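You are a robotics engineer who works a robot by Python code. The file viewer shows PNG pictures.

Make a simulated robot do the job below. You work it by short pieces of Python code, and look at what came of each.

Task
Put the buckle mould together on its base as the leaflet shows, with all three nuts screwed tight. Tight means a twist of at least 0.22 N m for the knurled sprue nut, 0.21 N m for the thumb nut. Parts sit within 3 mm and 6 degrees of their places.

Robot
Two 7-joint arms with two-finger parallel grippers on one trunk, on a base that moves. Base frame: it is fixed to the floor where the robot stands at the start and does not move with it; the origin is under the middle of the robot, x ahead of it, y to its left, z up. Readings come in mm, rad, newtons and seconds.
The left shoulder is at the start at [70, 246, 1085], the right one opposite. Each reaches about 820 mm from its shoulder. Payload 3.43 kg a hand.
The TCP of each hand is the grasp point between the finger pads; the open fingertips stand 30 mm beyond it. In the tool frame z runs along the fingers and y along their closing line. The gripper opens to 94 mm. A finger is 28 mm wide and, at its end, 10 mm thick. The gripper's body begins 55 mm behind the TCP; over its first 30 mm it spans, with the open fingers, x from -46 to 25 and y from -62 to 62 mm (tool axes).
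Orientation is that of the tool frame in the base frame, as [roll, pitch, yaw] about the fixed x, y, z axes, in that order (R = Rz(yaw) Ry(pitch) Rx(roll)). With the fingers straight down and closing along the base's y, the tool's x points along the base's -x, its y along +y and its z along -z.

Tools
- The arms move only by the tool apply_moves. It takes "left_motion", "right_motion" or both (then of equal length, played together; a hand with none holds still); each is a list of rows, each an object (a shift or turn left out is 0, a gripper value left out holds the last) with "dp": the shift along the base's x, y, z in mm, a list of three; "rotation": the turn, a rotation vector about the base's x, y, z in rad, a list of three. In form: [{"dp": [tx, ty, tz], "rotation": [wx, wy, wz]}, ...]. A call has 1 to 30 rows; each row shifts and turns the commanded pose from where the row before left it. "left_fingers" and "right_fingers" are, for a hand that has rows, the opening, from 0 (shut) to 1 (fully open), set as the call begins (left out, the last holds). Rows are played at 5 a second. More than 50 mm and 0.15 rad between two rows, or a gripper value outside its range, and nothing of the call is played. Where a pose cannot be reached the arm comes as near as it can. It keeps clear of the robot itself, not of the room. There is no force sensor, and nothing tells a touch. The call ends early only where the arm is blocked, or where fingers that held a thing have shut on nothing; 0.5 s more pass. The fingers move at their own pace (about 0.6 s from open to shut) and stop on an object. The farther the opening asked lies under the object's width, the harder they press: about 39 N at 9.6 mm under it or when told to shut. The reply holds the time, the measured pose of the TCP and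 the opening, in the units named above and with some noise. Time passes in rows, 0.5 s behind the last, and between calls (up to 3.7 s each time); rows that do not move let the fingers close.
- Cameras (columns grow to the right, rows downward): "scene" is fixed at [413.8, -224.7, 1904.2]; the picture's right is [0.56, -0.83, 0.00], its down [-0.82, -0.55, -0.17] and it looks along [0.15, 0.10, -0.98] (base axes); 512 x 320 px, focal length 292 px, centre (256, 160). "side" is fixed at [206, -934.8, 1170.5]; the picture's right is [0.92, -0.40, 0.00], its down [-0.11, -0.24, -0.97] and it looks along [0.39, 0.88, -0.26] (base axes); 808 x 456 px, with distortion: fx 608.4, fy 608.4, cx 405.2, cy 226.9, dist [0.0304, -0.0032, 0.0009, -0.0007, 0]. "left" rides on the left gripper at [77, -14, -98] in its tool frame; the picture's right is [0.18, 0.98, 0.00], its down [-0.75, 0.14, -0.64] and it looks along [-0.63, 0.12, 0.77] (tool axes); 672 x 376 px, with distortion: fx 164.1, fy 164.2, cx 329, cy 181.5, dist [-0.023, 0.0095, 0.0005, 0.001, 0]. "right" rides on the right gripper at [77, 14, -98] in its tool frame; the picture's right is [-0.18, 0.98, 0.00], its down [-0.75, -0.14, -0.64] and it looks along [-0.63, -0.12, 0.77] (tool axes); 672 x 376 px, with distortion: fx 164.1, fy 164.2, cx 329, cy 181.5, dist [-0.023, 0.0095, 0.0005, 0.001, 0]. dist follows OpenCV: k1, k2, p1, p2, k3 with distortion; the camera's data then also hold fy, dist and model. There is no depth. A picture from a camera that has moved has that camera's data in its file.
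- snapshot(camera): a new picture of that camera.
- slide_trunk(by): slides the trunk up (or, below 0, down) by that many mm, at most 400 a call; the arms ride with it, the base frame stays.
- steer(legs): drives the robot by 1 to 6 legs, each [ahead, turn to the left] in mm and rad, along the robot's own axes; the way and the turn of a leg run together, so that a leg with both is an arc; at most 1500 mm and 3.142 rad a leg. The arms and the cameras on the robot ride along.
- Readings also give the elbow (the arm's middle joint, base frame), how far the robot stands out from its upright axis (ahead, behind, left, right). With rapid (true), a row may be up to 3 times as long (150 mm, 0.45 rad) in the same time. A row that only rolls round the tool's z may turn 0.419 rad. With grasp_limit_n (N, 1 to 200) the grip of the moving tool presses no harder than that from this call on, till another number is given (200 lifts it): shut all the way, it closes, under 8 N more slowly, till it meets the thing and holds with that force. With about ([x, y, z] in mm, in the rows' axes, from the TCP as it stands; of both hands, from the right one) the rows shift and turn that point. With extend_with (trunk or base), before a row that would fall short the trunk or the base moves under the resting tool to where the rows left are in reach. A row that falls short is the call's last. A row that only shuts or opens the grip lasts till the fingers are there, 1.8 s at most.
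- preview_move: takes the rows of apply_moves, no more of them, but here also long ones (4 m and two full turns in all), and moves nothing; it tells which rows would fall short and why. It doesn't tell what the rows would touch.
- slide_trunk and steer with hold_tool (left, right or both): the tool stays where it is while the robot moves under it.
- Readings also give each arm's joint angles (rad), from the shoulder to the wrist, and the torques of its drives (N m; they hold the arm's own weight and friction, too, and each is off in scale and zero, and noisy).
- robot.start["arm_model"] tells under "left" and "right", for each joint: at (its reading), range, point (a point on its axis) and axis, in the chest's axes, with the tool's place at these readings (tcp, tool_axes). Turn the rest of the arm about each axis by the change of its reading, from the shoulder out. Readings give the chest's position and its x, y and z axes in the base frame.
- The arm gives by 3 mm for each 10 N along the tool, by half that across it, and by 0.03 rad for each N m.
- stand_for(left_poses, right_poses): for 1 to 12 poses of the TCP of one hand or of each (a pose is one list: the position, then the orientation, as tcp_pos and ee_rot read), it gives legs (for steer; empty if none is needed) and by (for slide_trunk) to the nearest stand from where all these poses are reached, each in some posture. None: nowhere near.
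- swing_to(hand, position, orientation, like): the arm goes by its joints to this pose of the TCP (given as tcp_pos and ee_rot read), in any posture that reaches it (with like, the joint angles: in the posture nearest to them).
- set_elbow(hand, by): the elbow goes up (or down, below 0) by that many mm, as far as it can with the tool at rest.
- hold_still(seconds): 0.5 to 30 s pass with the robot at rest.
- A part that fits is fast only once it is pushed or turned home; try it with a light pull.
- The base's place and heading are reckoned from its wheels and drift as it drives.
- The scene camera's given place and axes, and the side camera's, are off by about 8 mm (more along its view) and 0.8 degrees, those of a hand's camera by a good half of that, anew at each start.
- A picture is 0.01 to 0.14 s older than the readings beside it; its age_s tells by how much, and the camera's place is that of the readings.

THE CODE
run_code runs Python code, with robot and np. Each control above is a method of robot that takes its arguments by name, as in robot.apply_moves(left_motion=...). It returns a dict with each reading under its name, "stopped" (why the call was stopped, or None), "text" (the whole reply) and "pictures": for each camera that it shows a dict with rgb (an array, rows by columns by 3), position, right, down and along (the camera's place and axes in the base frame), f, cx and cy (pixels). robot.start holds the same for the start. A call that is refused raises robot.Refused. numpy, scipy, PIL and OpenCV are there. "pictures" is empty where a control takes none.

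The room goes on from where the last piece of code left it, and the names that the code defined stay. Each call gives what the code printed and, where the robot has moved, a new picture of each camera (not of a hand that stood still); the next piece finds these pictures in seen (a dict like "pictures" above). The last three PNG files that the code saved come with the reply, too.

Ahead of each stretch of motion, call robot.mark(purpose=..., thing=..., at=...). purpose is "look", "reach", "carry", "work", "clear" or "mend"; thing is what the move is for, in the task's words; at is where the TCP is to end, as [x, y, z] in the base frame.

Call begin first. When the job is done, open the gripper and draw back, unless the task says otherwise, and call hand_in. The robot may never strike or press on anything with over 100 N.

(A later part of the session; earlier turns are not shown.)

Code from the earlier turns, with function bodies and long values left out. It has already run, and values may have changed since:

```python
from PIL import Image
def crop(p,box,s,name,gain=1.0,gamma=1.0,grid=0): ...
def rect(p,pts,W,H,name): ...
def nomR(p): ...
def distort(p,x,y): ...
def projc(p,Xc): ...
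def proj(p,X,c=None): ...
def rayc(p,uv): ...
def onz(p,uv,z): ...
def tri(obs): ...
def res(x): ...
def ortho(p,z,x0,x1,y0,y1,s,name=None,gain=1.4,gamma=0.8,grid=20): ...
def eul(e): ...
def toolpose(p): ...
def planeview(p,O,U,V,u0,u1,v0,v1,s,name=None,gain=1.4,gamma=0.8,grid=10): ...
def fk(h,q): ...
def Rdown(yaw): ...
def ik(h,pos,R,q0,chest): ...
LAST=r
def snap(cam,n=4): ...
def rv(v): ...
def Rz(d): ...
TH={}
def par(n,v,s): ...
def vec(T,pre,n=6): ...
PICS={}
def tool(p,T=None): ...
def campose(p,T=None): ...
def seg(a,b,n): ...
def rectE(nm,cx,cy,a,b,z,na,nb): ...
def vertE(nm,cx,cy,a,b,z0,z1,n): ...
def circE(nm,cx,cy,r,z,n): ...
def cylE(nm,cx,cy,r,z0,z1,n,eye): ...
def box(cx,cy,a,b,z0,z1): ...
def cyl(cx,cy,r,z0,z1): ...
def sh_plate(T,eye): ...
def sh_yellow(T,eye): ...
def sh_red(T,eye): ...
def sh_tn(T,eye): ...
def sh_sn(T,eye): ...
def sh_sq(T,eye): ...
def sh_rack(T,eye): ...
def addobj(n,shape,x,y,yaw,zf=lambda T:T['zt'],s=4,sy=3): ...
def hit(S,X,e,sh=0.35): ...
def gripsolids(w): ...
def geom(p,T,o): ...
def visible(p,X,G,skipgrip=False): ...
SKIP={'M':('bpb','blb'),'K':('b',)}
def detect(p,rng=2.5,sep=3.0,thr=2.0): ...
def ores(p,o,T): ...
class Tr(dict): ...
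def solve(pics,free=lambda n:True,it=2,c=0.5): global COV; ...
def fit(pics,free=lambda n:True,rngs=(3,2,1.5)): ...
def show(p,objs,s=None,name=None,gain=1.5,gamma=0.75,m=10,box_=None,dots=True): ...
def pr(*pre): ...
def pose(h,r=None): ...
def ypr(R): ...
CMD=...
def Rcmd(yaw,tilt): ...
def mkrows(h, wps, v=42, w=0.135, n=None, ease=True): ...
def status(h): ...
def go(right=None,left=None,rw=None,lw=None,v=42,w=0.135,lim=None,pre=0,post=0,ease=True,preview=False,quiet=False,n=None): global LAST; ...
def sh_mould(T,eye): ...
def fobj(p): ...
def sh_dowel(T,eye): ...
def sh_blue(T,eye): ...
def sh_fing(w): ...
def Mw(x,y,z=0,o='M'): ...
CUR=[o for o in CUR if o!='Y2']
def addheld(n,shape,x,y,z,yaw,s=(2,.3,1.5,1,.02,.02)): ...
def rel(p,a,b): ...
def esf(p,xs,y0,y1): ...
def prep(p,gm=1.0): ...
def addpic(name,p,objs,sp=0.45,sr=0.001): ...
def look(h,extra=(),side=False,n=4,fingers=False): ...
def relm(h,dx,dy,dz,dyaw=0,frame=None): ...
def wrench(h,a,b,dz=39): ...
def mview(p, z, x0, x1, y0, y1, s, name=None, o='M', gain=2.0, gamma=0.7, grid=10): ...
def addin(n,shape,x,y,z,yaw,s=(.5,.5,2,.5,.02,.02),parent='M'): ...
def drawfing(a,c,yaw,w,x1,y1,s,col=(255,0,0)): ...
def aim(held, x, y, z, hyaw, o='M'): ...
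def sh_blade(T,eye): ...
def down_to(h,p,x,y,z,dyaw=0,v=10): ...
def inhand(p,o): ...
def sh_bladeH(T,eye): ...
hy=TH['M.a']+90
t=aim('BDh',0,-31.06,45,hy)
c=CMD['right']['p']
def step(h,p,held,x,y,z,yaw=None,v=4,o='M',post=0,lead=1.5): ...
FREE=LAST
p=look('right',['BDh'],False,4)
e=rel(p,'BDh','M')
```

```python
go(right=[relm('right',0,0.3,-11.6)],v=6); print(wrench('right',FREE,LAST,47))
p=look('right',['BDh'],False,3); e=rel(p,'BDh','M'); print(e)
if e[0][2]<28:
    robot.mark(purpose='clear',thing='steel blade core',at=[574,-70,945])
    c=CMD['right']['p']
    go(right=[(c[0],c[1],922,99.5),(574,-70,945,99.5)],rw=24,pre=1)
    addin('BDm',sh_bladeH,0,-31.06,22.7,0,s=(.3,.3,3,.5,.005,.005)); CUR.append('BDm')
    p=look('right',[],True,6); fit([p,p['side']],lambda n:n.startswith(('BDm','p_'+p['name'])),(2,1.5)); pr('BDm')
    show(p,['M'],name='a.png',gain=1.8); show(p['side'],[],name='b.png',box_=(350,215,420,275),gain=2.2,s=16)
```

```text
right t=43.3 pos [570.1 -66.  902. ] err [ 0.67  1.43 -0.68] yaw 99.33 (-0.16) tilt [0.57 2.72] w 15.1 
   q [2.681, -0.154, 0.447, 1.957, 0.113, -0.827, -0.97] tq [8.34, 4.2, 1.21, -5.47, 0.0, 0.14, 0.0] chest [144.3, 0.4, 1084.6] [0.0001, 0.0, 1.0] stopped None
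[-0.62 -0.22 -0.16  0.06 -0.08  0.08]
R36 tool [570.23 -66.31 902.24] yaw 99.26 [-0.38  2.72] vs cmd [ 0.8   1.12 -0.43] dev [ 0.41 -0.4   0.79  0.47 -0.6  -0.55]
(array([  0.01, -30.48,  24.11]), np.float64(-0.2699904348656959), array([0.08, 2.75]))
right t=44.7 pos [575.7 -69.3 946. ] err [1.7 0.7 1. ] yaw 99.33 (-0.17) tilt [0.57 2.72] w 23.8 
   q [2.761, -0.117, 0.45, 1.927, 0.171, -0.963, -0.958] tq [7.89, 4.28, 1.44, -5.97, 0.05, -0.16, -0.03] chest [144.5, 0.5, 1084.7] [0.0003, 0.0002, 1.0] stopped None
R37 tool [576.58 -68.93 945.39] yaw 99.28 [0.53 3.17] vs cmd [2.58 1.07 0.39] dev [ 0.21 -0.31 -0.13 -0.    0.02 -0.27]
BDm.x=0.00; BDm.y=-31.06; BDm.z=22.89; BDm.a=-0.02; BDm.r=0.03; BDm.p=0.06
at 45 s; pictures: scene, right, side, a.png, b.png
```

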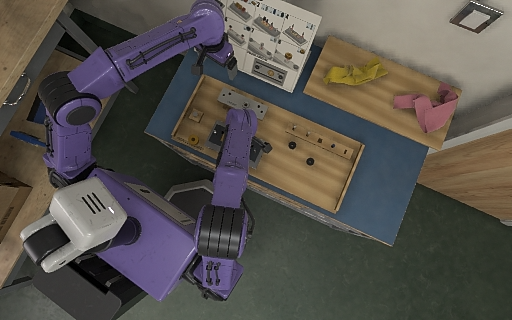

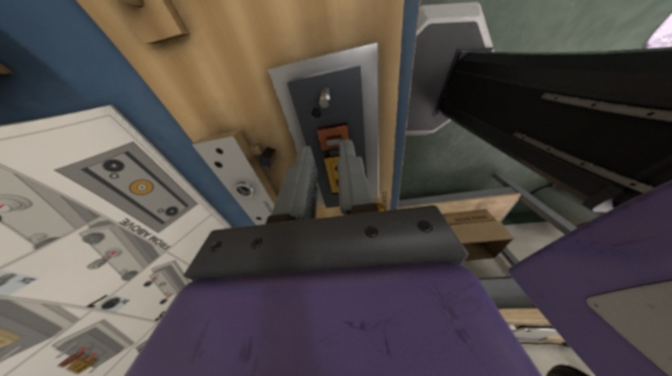

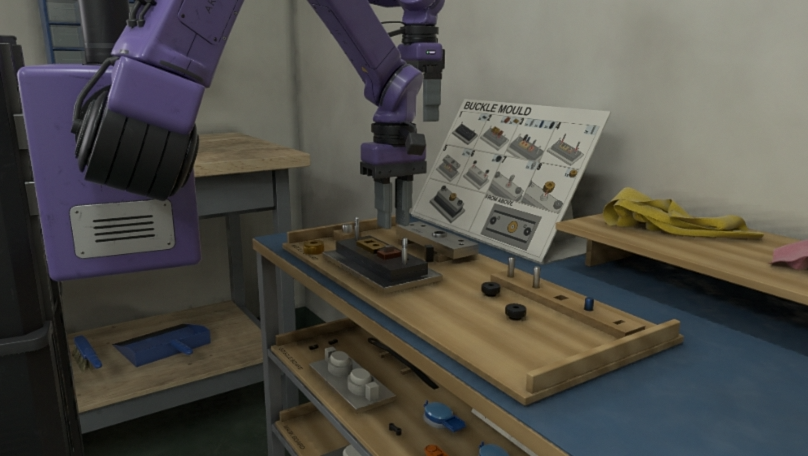

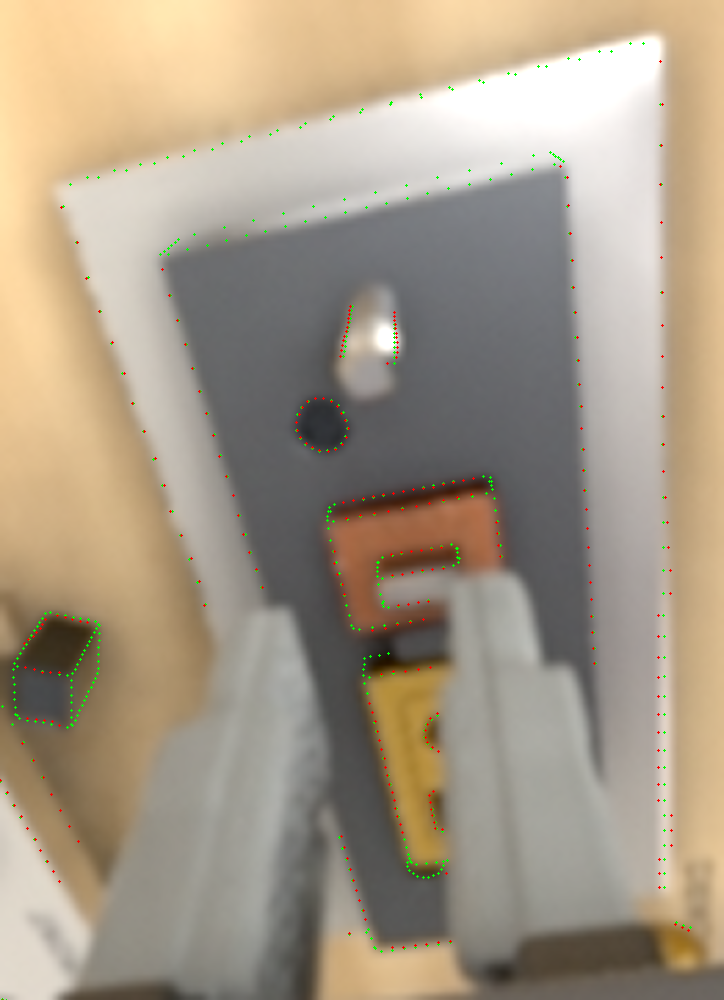

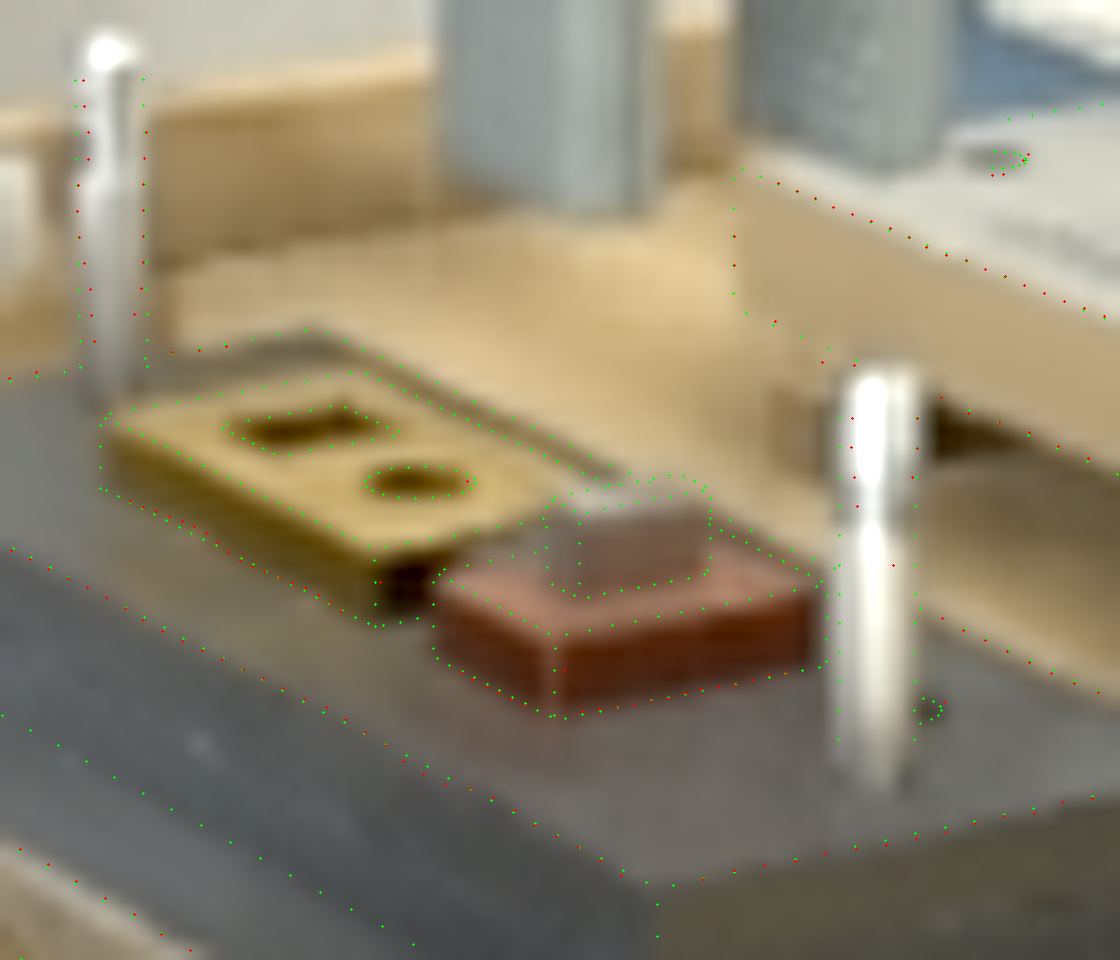

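```python
x,y=TH['B.x'],TH['B.y']-1.0
robot.mark(purpose='reach',thing='blue round core',at=[x,y+1,879])
go(right=[(640,-160,962,99.5),(742,-318,935,99.5),(x,y,903,99.5),(x,y,893,99.5)])
p=look('right',[],False,4); fit([q for q in PICS.values() if 'B' in q['objs']],lambda n:n.startswith(('bu','B.','p_'+p['name'])),(1.5,)); print(inhand(p,'B'))
down_to('right',p,TH['B.x']+.2,TH['B.y']+.5,879.8)
p=look('right',[],True,6); PB0=p
fit([q for q in PICS.values() if 'B' in q['objs']],lambda n:n.startswith(('bu','B.','p_'+p['name'])),(1.5,)); pr('bu','B.'); d=inhand(p,'B'); print(d)
show(PB0,[],box_=(295,110,365,185),s=12,name='a.png')
```

```text
right t=47.3 pos [ 756.6 -336.5  892.5] err [-0.19 -2.77 -0.5 ] yaw 99.33 (-0.17) tilt [0.4  3.71] w 23.8 
   q [2.213, 0.298, 0.126, 1.196, 0.016, -1.227, -1.391] tq [13.82, -3.05, 3.02, -6.13, -0.03, 0.04, 0.01] chest [144.2, 0.4, 1084.7] [0.0, 0.0001, 1.0] stopped None
R38 tool [ 756.27 -335.37  892.67] yaw 99.31 [0.37 5.25] vs cmd [-0.52 -1.64 -0.33] dev [-0.77  0.68  0.84  0.28  0.49  0.02]
(array([  2.43,  -1.22, -61.44]), np.float64(-99.31468285862603), array([-0.01,  0.  ]))
right t=48.2 pos [ 757.9 -331.6  880.5] err [ 0.42 -0.98  0.38] yaw 99.33 (-0.17) tilt [0.57 2.72] w 23.8 
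   q [2.185, 0.29, 0.129, 1.189, 0.009, -1.199, -1.393] tq [13.36, -1.79, 3.22, -5.74, -0.02, 0.1, -0.07] chest [144.3, 0.2, 1084.7] [0.0001, -0.0002, 1.0] stopped None
R39 tool [ 758.01 -331.    879.64] yaw 99.31 [0.12 4.46] vs cmd [ 0.53 -0.39 -0.49] dev [-0.48 -0.1  -0.05 -0.05  0.14 -0.22]
bu_r=5.64; bu_top=26.22; B.x=756.76; B.y=-332.76; B.a=-0.00
(array([ -1.58,   1.3 , -48.41]), np.float64(-99.30696876273524), array([-0.,  0.]))
at 48 s; pictures: scene, right, side, a.png
```

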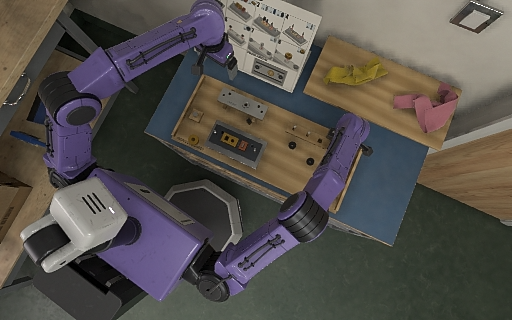

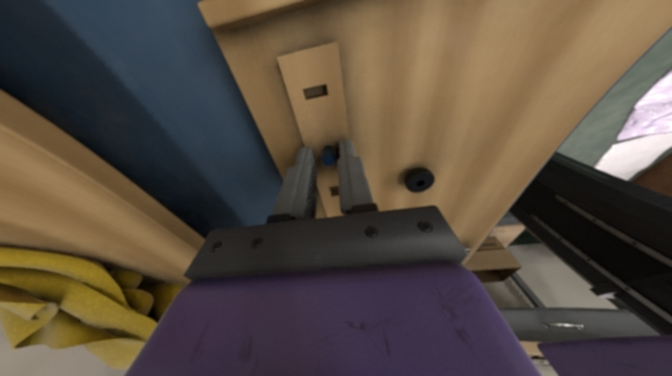

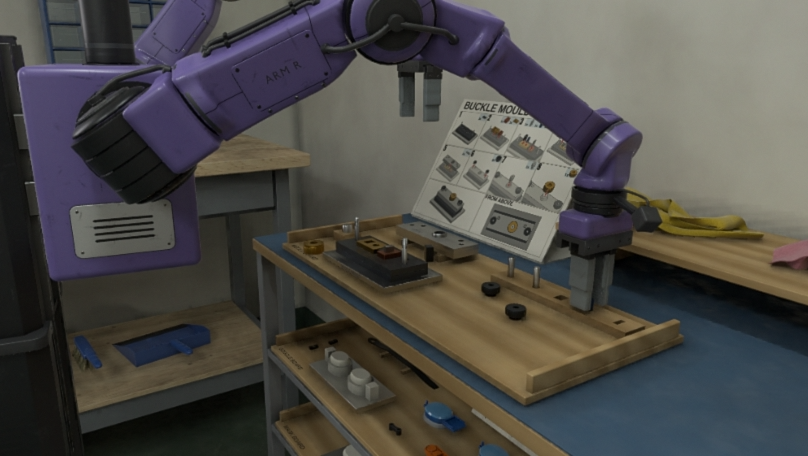

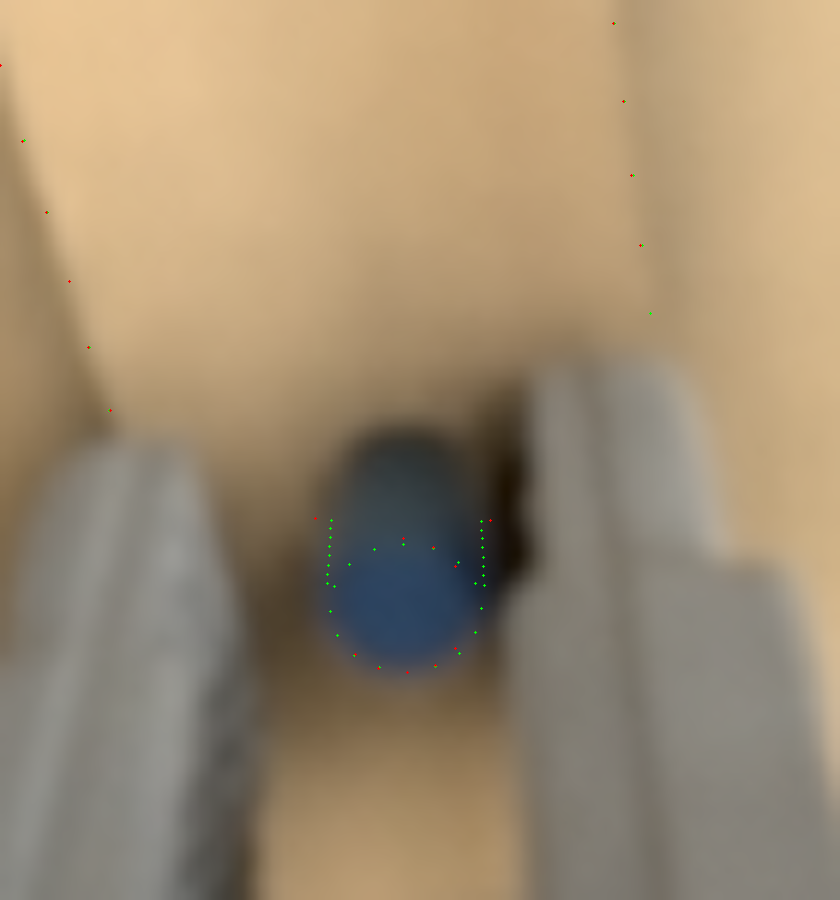

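```python
go(right=[relm('right',-1.2,0,-0.4)],rw=0,n=1,post=1)
CUR.remove('B')
p=look('right',[],False,4); d=inhand(p,'B'); print(d)
def sh_blueH(T,eye): return circE('o_t',0,0,T['bu_r']-.3,T['bu_top'],20)+circE('o_b',0,0,T['bu_r']-.5,0.5,20)+cylE('o_s',0,0,T['bu_r'],2,T['bu_top']-2,12,eye),[cyl(0,0,T['bu_r'],0.8,T['bu_top']-.2)]
addheld('Bh',sh_blueH,d[0][0],0,d[0][2],0,s=(.4,.2,.4,.01,.002,.01))
hy=TH['M.a']+90; hx,hyy=rel(p,'Ym','M')[0][:2]+[0,-TH['y_ry']]; print(hx,hyy)
t=aim('Bh',hx,hyy,50,hy)-[0.6,0.6,0]; c=CMD['right']['p']
if LAST['right_width']>9:
    robot.mark(purpose='carry',thing='blue round core',at=[t[0],t[1],903])
    go(right=[(c[0],c[1],897,99.5),(735,-305,950,99.5),(595,-75,975,hy),(t[0]+1,t[1]-2,962,hy),(t[0],t[1],948,hy),(*t,hy)],post=1)
    p=look('right',['Bh'],True,6); print(rel(p,'Bh','M'))
    show(p,[],name='a.png',box_=(290,110,370,190),gain=2); show(p['side'],[],name='b.png',box_=(340,210,410,270),gain=2.2,s=16)
```

```text
right t=49.1 pos [ 755.9 -330.6  879.4] err [-0.4   0.22 -0.32] yaw 99.33 (-0.17) tilt [0.57 2.72] w 10.5 
   q [2.189, 0.291, 0.129, 1.196, 0.005, -1.194, -1.393] tq [13.28, -1.65, 3.51, -6.08, 0.1, -0.05, -0.02] chest [144.3, 0.3, 1084.7] [0.0001, 0.0, 1.0] stopped None
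R40 tool [ 756.91 -330.4   878.99] yaw 99.36 [0.19 3.27] vs cmd [ 0.62  0.42 -0.73] dev [ 0.29 -0.57  0.08 -0.2  -0.19  0.7 ]
(array([ -2.34,   0.38, -47.75]), np.float64(-99.36138912350589), array([-0.,  0.]))
0.22958838197324247 11.18455294046812
right t=52.0 pos [561.5 -21.7 929.5] err [-0.83  1.14  0.51] yaw 99.33 (-0.20) tilt [0.57 2.72] w 10.5 
   q [2.691, -0.148, 0.576, 1.885, 0.08, -0.944, -0.782] tq [8.67, 6.33, 1.81, -5.19, -0.03, 0.09, -0.01] chest [144.0, 0.5, 1084.4] [-0.0002, 0.0002, 1.0] stopped None
R41 tool [562.24 -21.29 928.86] yaw 99.30 [0.05 3.72] vs cmd [-0.09  1.55 -0.13] dev [ 0.57  0.01 -0.15  0.86  0.43 -0.02]
(array([-0.48, 12.27, 49.87]), np.float64(89.76398447757626), array([0.66, 3.66]))
at 52 s; pictures: scene, right, side, a.png, b.png
```

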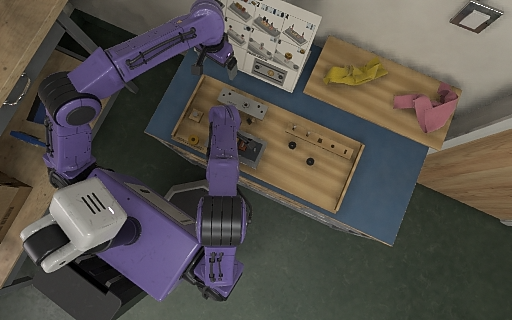

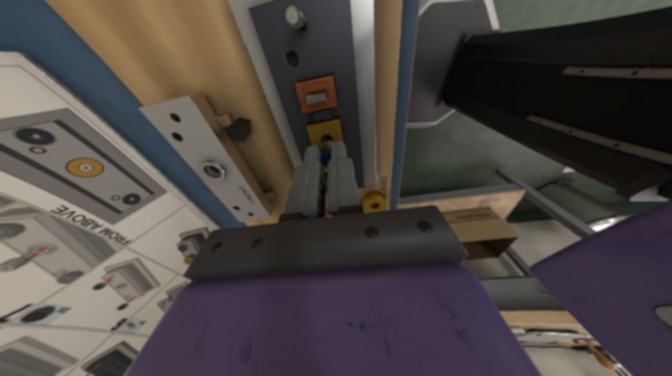

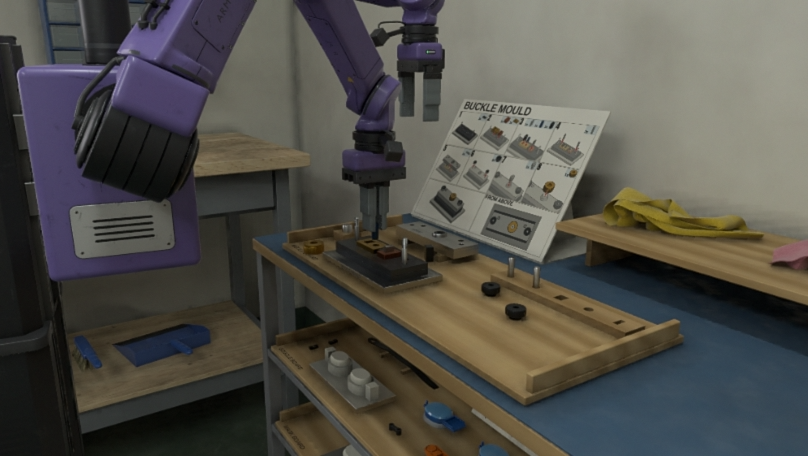

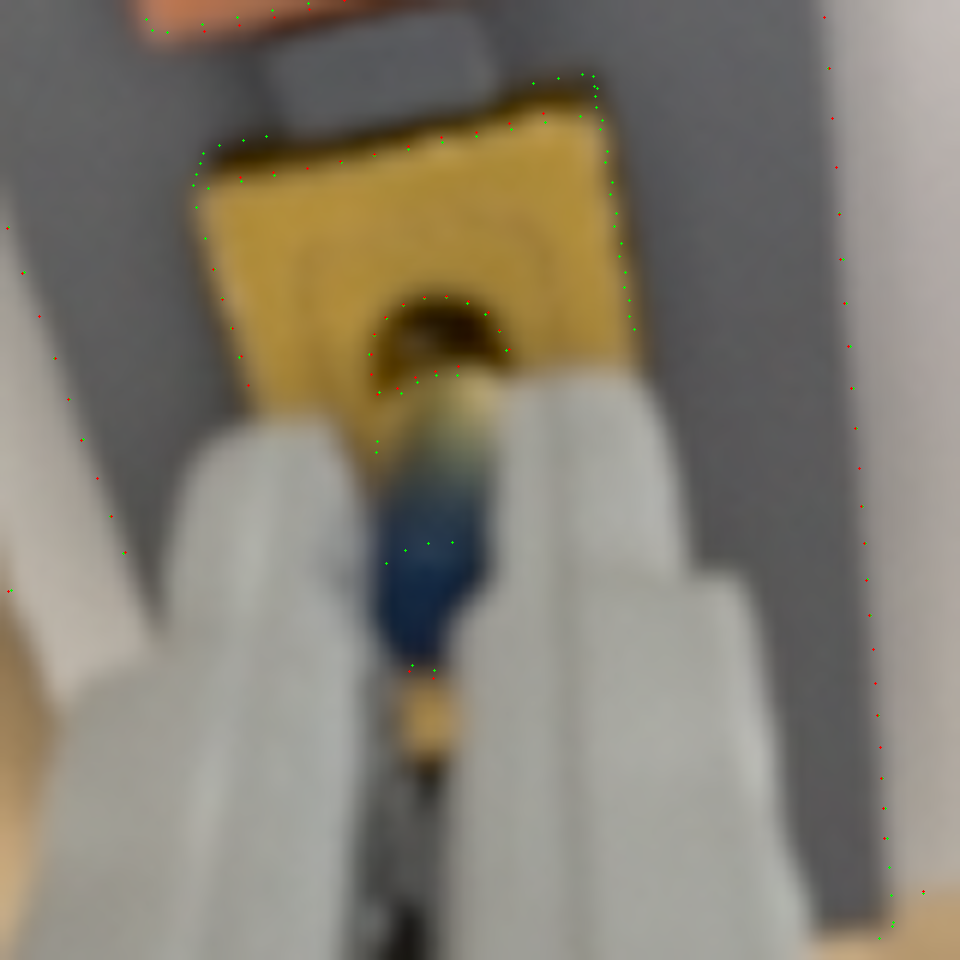

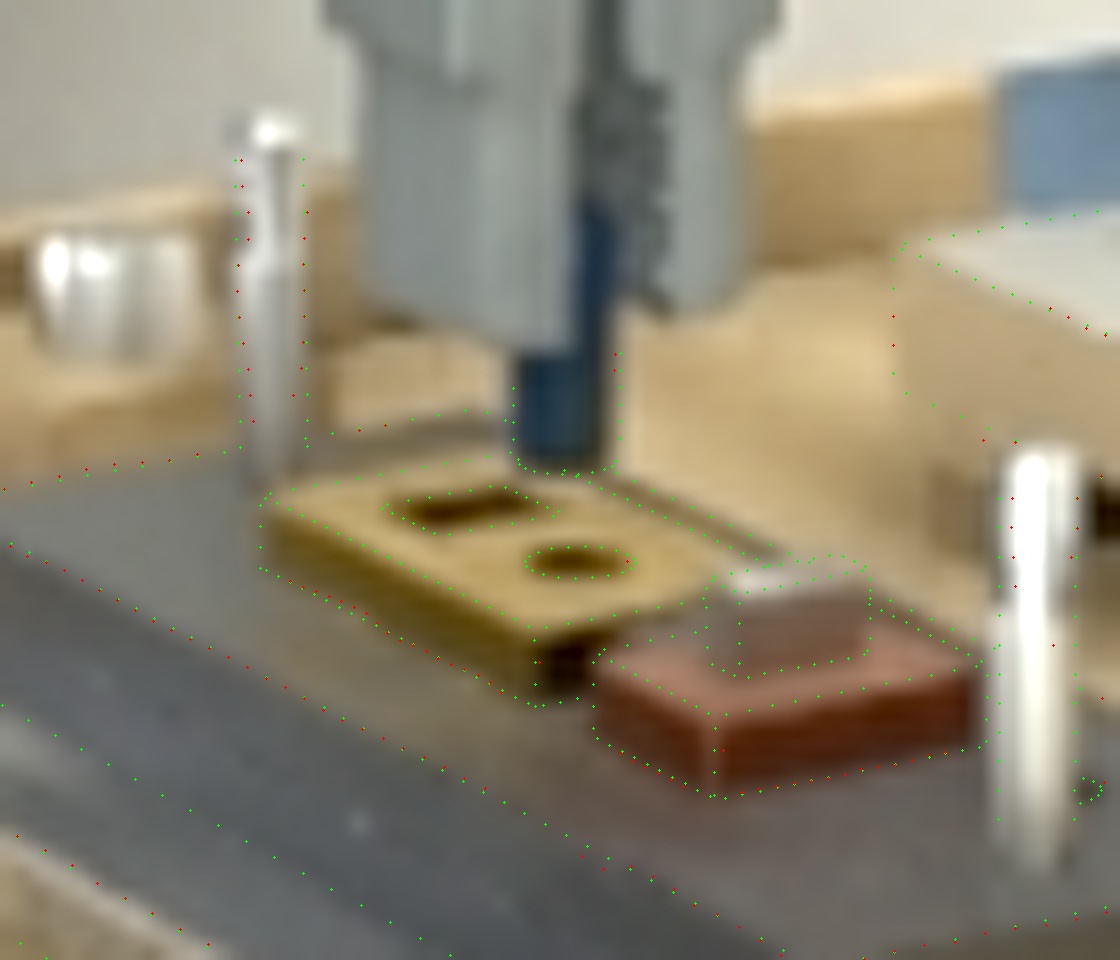

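```python
par('Bh.x',-1.95,.3)
def insert(h,p,held,x,y,ztop,yaw=None,bias=(0.6,0,-0.7),depth=4.5,tol=0.9,o='M'):
    global FREE
    step(h,p,held,x-bias[0],y-bias[1],ztop+1.6-bias[2],yaw,v=5,post=1,o=o,lead=2.5)
    p=look(h,[held],False,4); e=rel(p,held,o); print(e); FREE=LAST
    d=np.array([x,y])-e[0][:2]; dz=ztop-e[0][2]
    if np.abs(d).max()>tol:
        go(**{h:[relm(h,d[0],d[1],0)]},n=1); p=look(h,[held],False,4); e=rel(p,held,o); print(e); FREE=LAST
        d=np.array([x,y])-e[0][:2]; dz=ztop-e[0][2]
    go(**{h:[relm(h,d[0],d[1],-0.2),relm(h,d[0],d[1],dz-depth)]},v=1.6,ease=False); print('wrench',wrench(h,FREE,LAST,-TH[held+'.z']))
    p=look(h,[held],False,4); e=rel(p,held,o); print(e)
    return p,e,e[0][2]<ztop-depth+1.3
p,e,ok=insert('right',p,'Bh',0.15,11.15,39.5); print(ok)
show(p,[],name='a.png',box_=(290,110,370,190),gain=2)
```

```text
right t=53.0 pos [562.4 -25.2 920.7] err [-0.21 -0.87 -0.22] yaw 99.39 (-0.15) tilt [1.39 3.87] w 10.5 
   q [2.674, -0.154, 0.567, 1.89, 0.066, -0.918, -0.792] tq [8.23, 5.3, 1.88, -5.35, -0.02, 0.06, 0.01] chest [144.4, 0.4, 1084.4] [0.0003, 0.0001, 1.0] stopped None
R42 tool [563.64 -23.8  920.53] yaw 99.40 [0.53 4.49] vs cmd [ 1.02  0.53 -0.39] dev [ 0.13 -0.09  0.21 -0.42  0.36  0.26]
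(array([ 0.45,  9.98, 41.54]), np.float64(89.86918842584221), array([1.27, 4.34]))
right t=53.8 pos [563.1 -22.4 919.5] err [ 0.98  0.83 -1.42] yaw 99.27 (-0.26) tilt [1.23 4.85] w 10.5 
   q [2.674, -0.157, 0.569, 1.888, 0.068, -0.916, -0.789] tq [8.49, 5.47, 2.31, -5.5, 0.08, 0.05, 0.06] chest [144.3, 0.4, 1084.4] [0.0002, 0.0, 1.0] stopped None
R43 tool [562.82 -22.25 919.86] yaw 99.31 [-0.04  3.93] vs cmd [ 0.7   0.98 -1.06] dev [-0.12 -0.23  0.17  0.07 -0.12 -0.08]
(array([-0.08, 11.62, 40.87]), np.float64(89.77455019407776), array([0.61, 3.88]))
right t=55.5 pos [561.4 -23.  914.1] err [-1.02  0.65 -0.95] yaw 99.27 (-0.26) tilt [0.25 4.69] w 10.5 
   q [2.665, -0.166, 0.567, 1.892, 0.061, -0.899, -0.792] tq [8.77, 6.65, 2.37, -5.58, 0.22, -0.04, 0.0] chest [144.5, 0.3, 1084.4] [0.0003, 0.0, 1.0] stopped None
wrench [ 0.69  0.99 -2.18 -0.34 -0.11 -0.05]
R44 tool [562.21 -22.02 914.12] yaw 99.33 [-0.68  3.45] vs cmd [-0.21  1.64 -0.93] dev [ 0.09  0.42  0.84  0.12 -0.18  0.27]
(array([-0.62, 11.91, 35.13]), np.float64(89.79335010868405), array([-0.1 ,  3.51]))
True
at 56 s; pictures: scene, right, side, a.png
```

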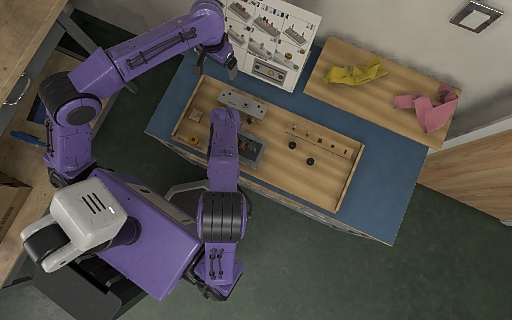

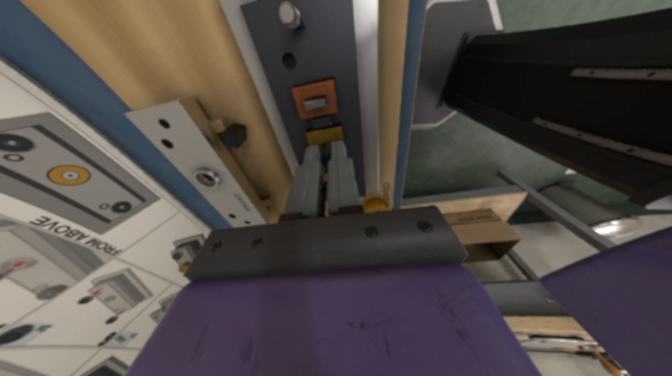

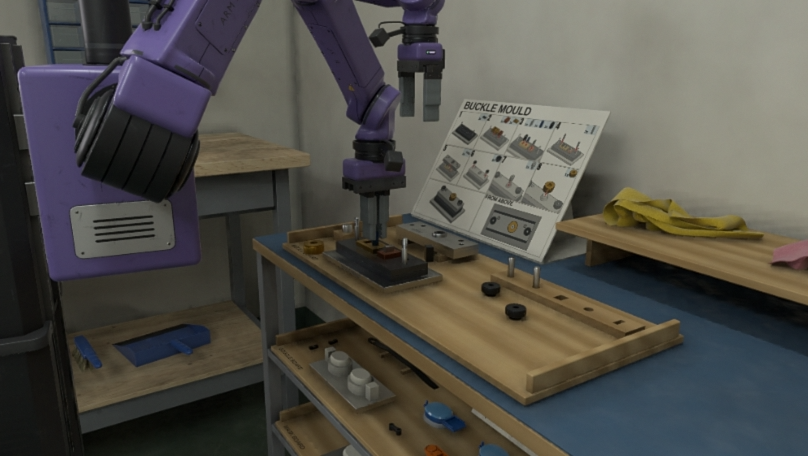

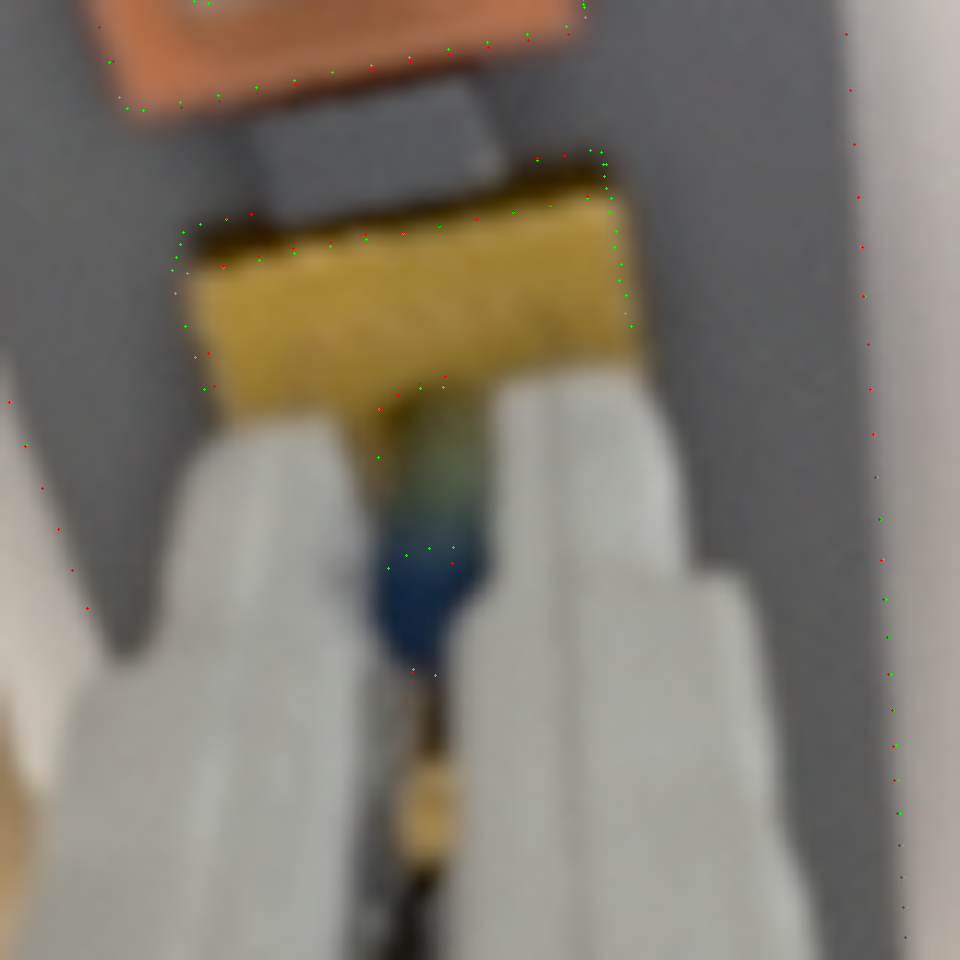

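```python
go(right=[relm('right',0.3,-0.3,-11.6)],v=6); print(wrench('right',FREE,LAST,47))
p=look('right',['Bh'],False,4); e=rel(p,'Bh','M'); print(e)
fit([q for q in PICS.values()],lambda n:n.startswith(('sq','Q.','P.','tp_')),(2,1.5)); pr('sq','Q.','P.','tp_','y_s')
zq=TH['zt']+TH['sq_h']
A=[ortho(PICS[k],zq,635,695,-57,3,8,None,gain=2,grid=10) for k in ('L1','R29','R37','R41','R19','R6')]
for a in A: drawfing(a,(TH['Q.x'],TH['Q.y']),TH['Q.a']-90,20,695,3,8); drawfing(a,(TH['Q.x'],TH['Q.y']),TH['Q.a'],18,695,3,8,(0,0,255))
Image.fromarray(np.vstack([np.hstack(A[:3]),np.hstack(A[3:])])).save('a.png')
```

```text
right t=56.5 pos [563.3 -21.3 902.8] err [ 0.53  2.6  -0.65] yaw 99.27 (-0.26) tilt [1.23 4.85] w 10.5 
   q [2.641, -0.176, 0.559, 1.892, 0.049, -0.867, -0.801] tq [8.45, 5.8, 1.62, -5.4, -0.02, 0.14, -0.05] chest [144.3, 0.4, 1084.4] [0.0001, 0.0001, 1.0] stopped None
[-0.97  1.43  0.94 -0.39 -0.06 -0.09]
R45 tool [563.   -22.53 903.29] yaw 99.30 [0.36 4.69] vs cmd [ 0.23  1.37 -0.16] dev [-0.43 -0.69  0.3  -0.27 -0.53 -0.17]
(array([ 0.02, 11.34, 24.3 ]), np.float64(89.77168654842629), array([1.13, 4.56]))
tp_a=56.72; tp_b=184.28; tp_h=17.97; tp_z=11.32; tp_dr=4.58; tp_sr=3.99; tp_cy=-13.02; tp_cr=9.77; tp_br=14.00; tp_bh=6.16; y_sy=-12.09; y_sa=15.38; y_sb=13.30; sq_a=15.47; sq_b=13.57; sq_h=26.10; P.x=701.35; P.y=27.97; P.a=9.50; Q.x=661.28; Q.y=-27.92; Q.a=76.27
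at 57 s; pictures: scene, right, side, a.png
```

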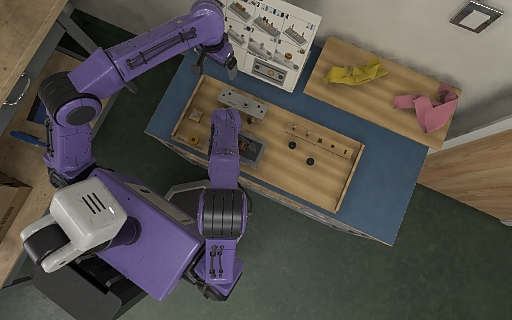

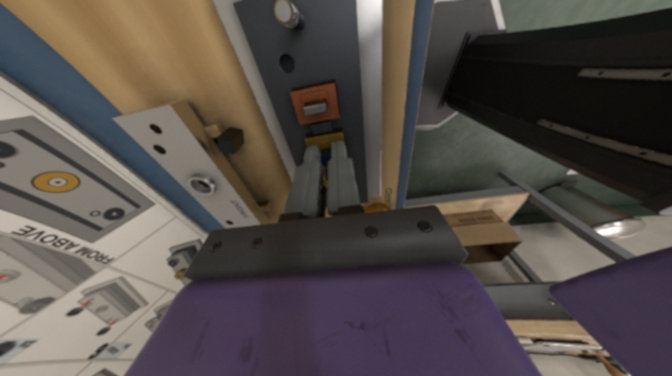

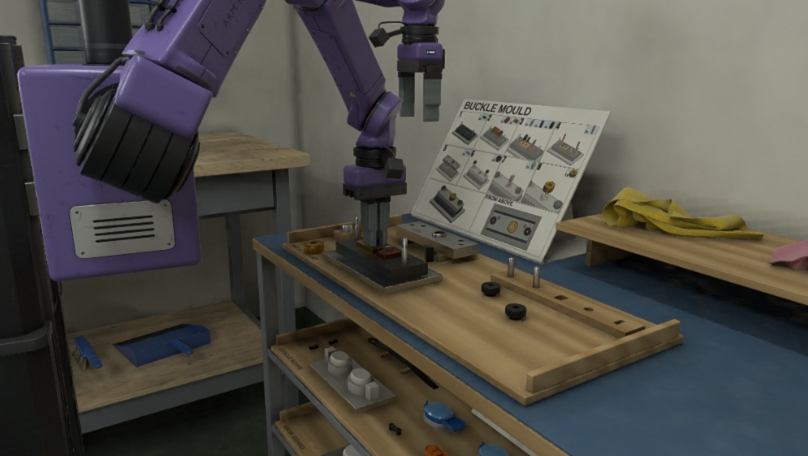

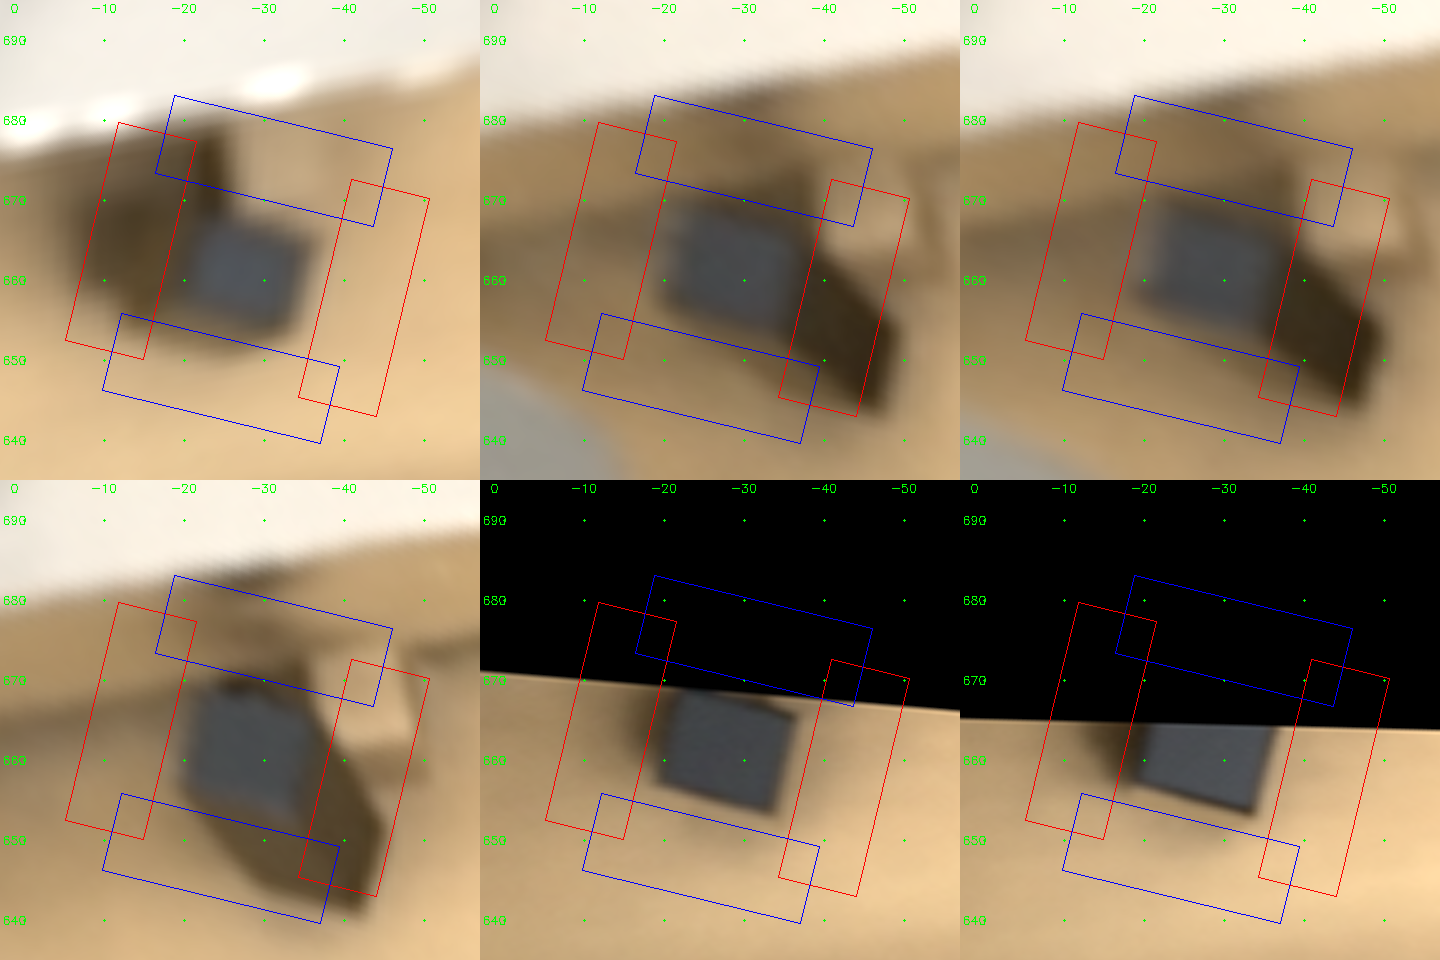

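```python
robot.mark(purpose='clear',thing='blue round core',at=[568,-27,945])
c=CMD['right']['p']
go(right=[(c[0],c[1],922,99.5),(568,-27,945,99.5)],rw=22,pre=1)
# the yellow insert shifted within its pocket: new instance
addin('Ym2',sh_yellow,0,22,22.7,180,s=(.5,.5,1,.5,.003,.003)); CUR.remove('Ym'); CUR.append('Ym2')
addin('Bm',sh_blueH,0,11.2,22.7,0,s=(.5,.5,3,.01,.005,.005)); CUR.append('Bm')
p=look('right',[],True,6); fit([p,p['side']],lambda n:n.startswith(('Bm','Ym2','p_'+p['name'])),(2,1.5)); pr('Bm','Ym2')
for k in ('R44','R45'): PICS[k]['skip']={'Ym':('',)}
show(p['side'],[],name='b.png',box_=(340,210,410,270),gain=2.2,s=14)
robot.mark(purpose='reach',thing='first dowel pin',at=[TH['D2.x'],TH['D2.y'],915])
go(right=[(640,-120,965,107),(728,-222,950,118),(TH['D2.x'],TH['D2.y'],925,119.5),(TH['D2.x'],TH['D2.y'],915,119.5)])
PD=look('right',[],True,6)
ya=TH['Q.a']-90; t=np.array([TH['Q.x'],TH['Q.y'],0])+Rz(ya)@[-5,0,0]
W=[(680,40,1010,-7),(t[0]+1,t[1]+3,930,ya),(t[0],t[1],901,ya)]
go(left=W,preview=True)
robot.mark(purpose='reach',thing='black square core',at=[t[0],t[1],879])
go(left=W,lw=26)
p=look('left',[],True,6,True)
fit([q for q in PICS.values() if q['cam']=='left'],lambda n:n.startswith(('c_left','p_L')),(3,2,1.5)); pr('c_left'); print(inhand(p,'Q'),tool(p)[1])
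show(p,[],name='a.png',box_=(130,10,520,230))
```

```text
right t=57.9 pos [568.4 -27.  944.4] err [ 0.4  0.  -0.6] yaw 99.27 (-0.23) tilt [1.23 4.85] w 22.3 
   q [2.705, -0.119, 0.572, 1.866, 0.086, -1.0, -0.777] tq [9.07, 6.13, 2.92, -5.86, 0.17, -0.09, 0.02] chest [144.5, 0.4, 1084.4] [0.0003, 0.0001, 1.0] stopped None
R46 tool [569.48 -26.68 944.84] yaw 99.33 [1.26 4.51] vs cmd [ 1.48  0.32 -0.16] dev [ 0.38 -0.47  0.02  0.36  0.62  0.25]
Ym2.x=-0.45; Ym2.y=22.09; Ym2.z=22.72; Ym2.a=180.05; Ym2.r=0.06; Ym2.p=-0.44; Bm.x=-0.14; Bm.y=11.15; Bm.z=21.34; Bm.a=0.00; Bm.r=0.13; Bm.p=-0.34
right t=60.3 pos [ 741.9 -234.3  913.5] err [ 1.6  -0.13 -1.5 ] yaw 119.61 (0.11) tilt [ 0.29 -0.52] w 22.3 
   q [2.274, 0.262, 0.347, 1.33, -0.155, -1.243, -1.442] tq [13.38, -1.38, 4.94, -5.49, -0.05, 0.04, 0.02] chest [143.9, 0.4, 1084.4] [-0.0003, 0.0001, 1.0] stopped None
R47 tool [ 742.11 -234.13  913.77] yaw 119.60 [0.01 0.15] vs cmd [ 1.81  0.04 -1.23] dev [-0.39 -0.37  0.41 -0.18  0.36  0.07]
7 every row is in reach
left t=62.2 pos [657.9 -25.4 899.2] err [ 1.47  1.34 -1.8 ] yaw -13.61 (0.12) tilt [-2.52  0.61] w 26.1 
   q [2.313, -0.236, 0.562, 1.368, -0.003, -1.143, 0.803] tq [14.51, 6.83, 4.47, -7.39, 0.23, 0.13, -0.08] chest [144.4, 0.4, 1085.1] [0.0002, 0.0001, 1.0] stopped None
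L48 tool [658.5  -25.45 900.22] yaw -13.60 [-1.29  1.47] vs cmd [ 2.08  1.29 -0.78] dev [ 0.46 -0.29  0.    0.27 -0.59  0.36]
c_left0=0.43; c_left1=-4.35; c_left2=-3.97; c_left3=-0.93; c_left4=6.72; c_left5=9.50
(array([  3.59,  -1.6 , -68.97]), np.float64(89.88204150534763), array([ 0., -0.])) [658.3  -25.43 900.21]
at 62 s; pictures: scene, right, left, side, b.png, a.png
```

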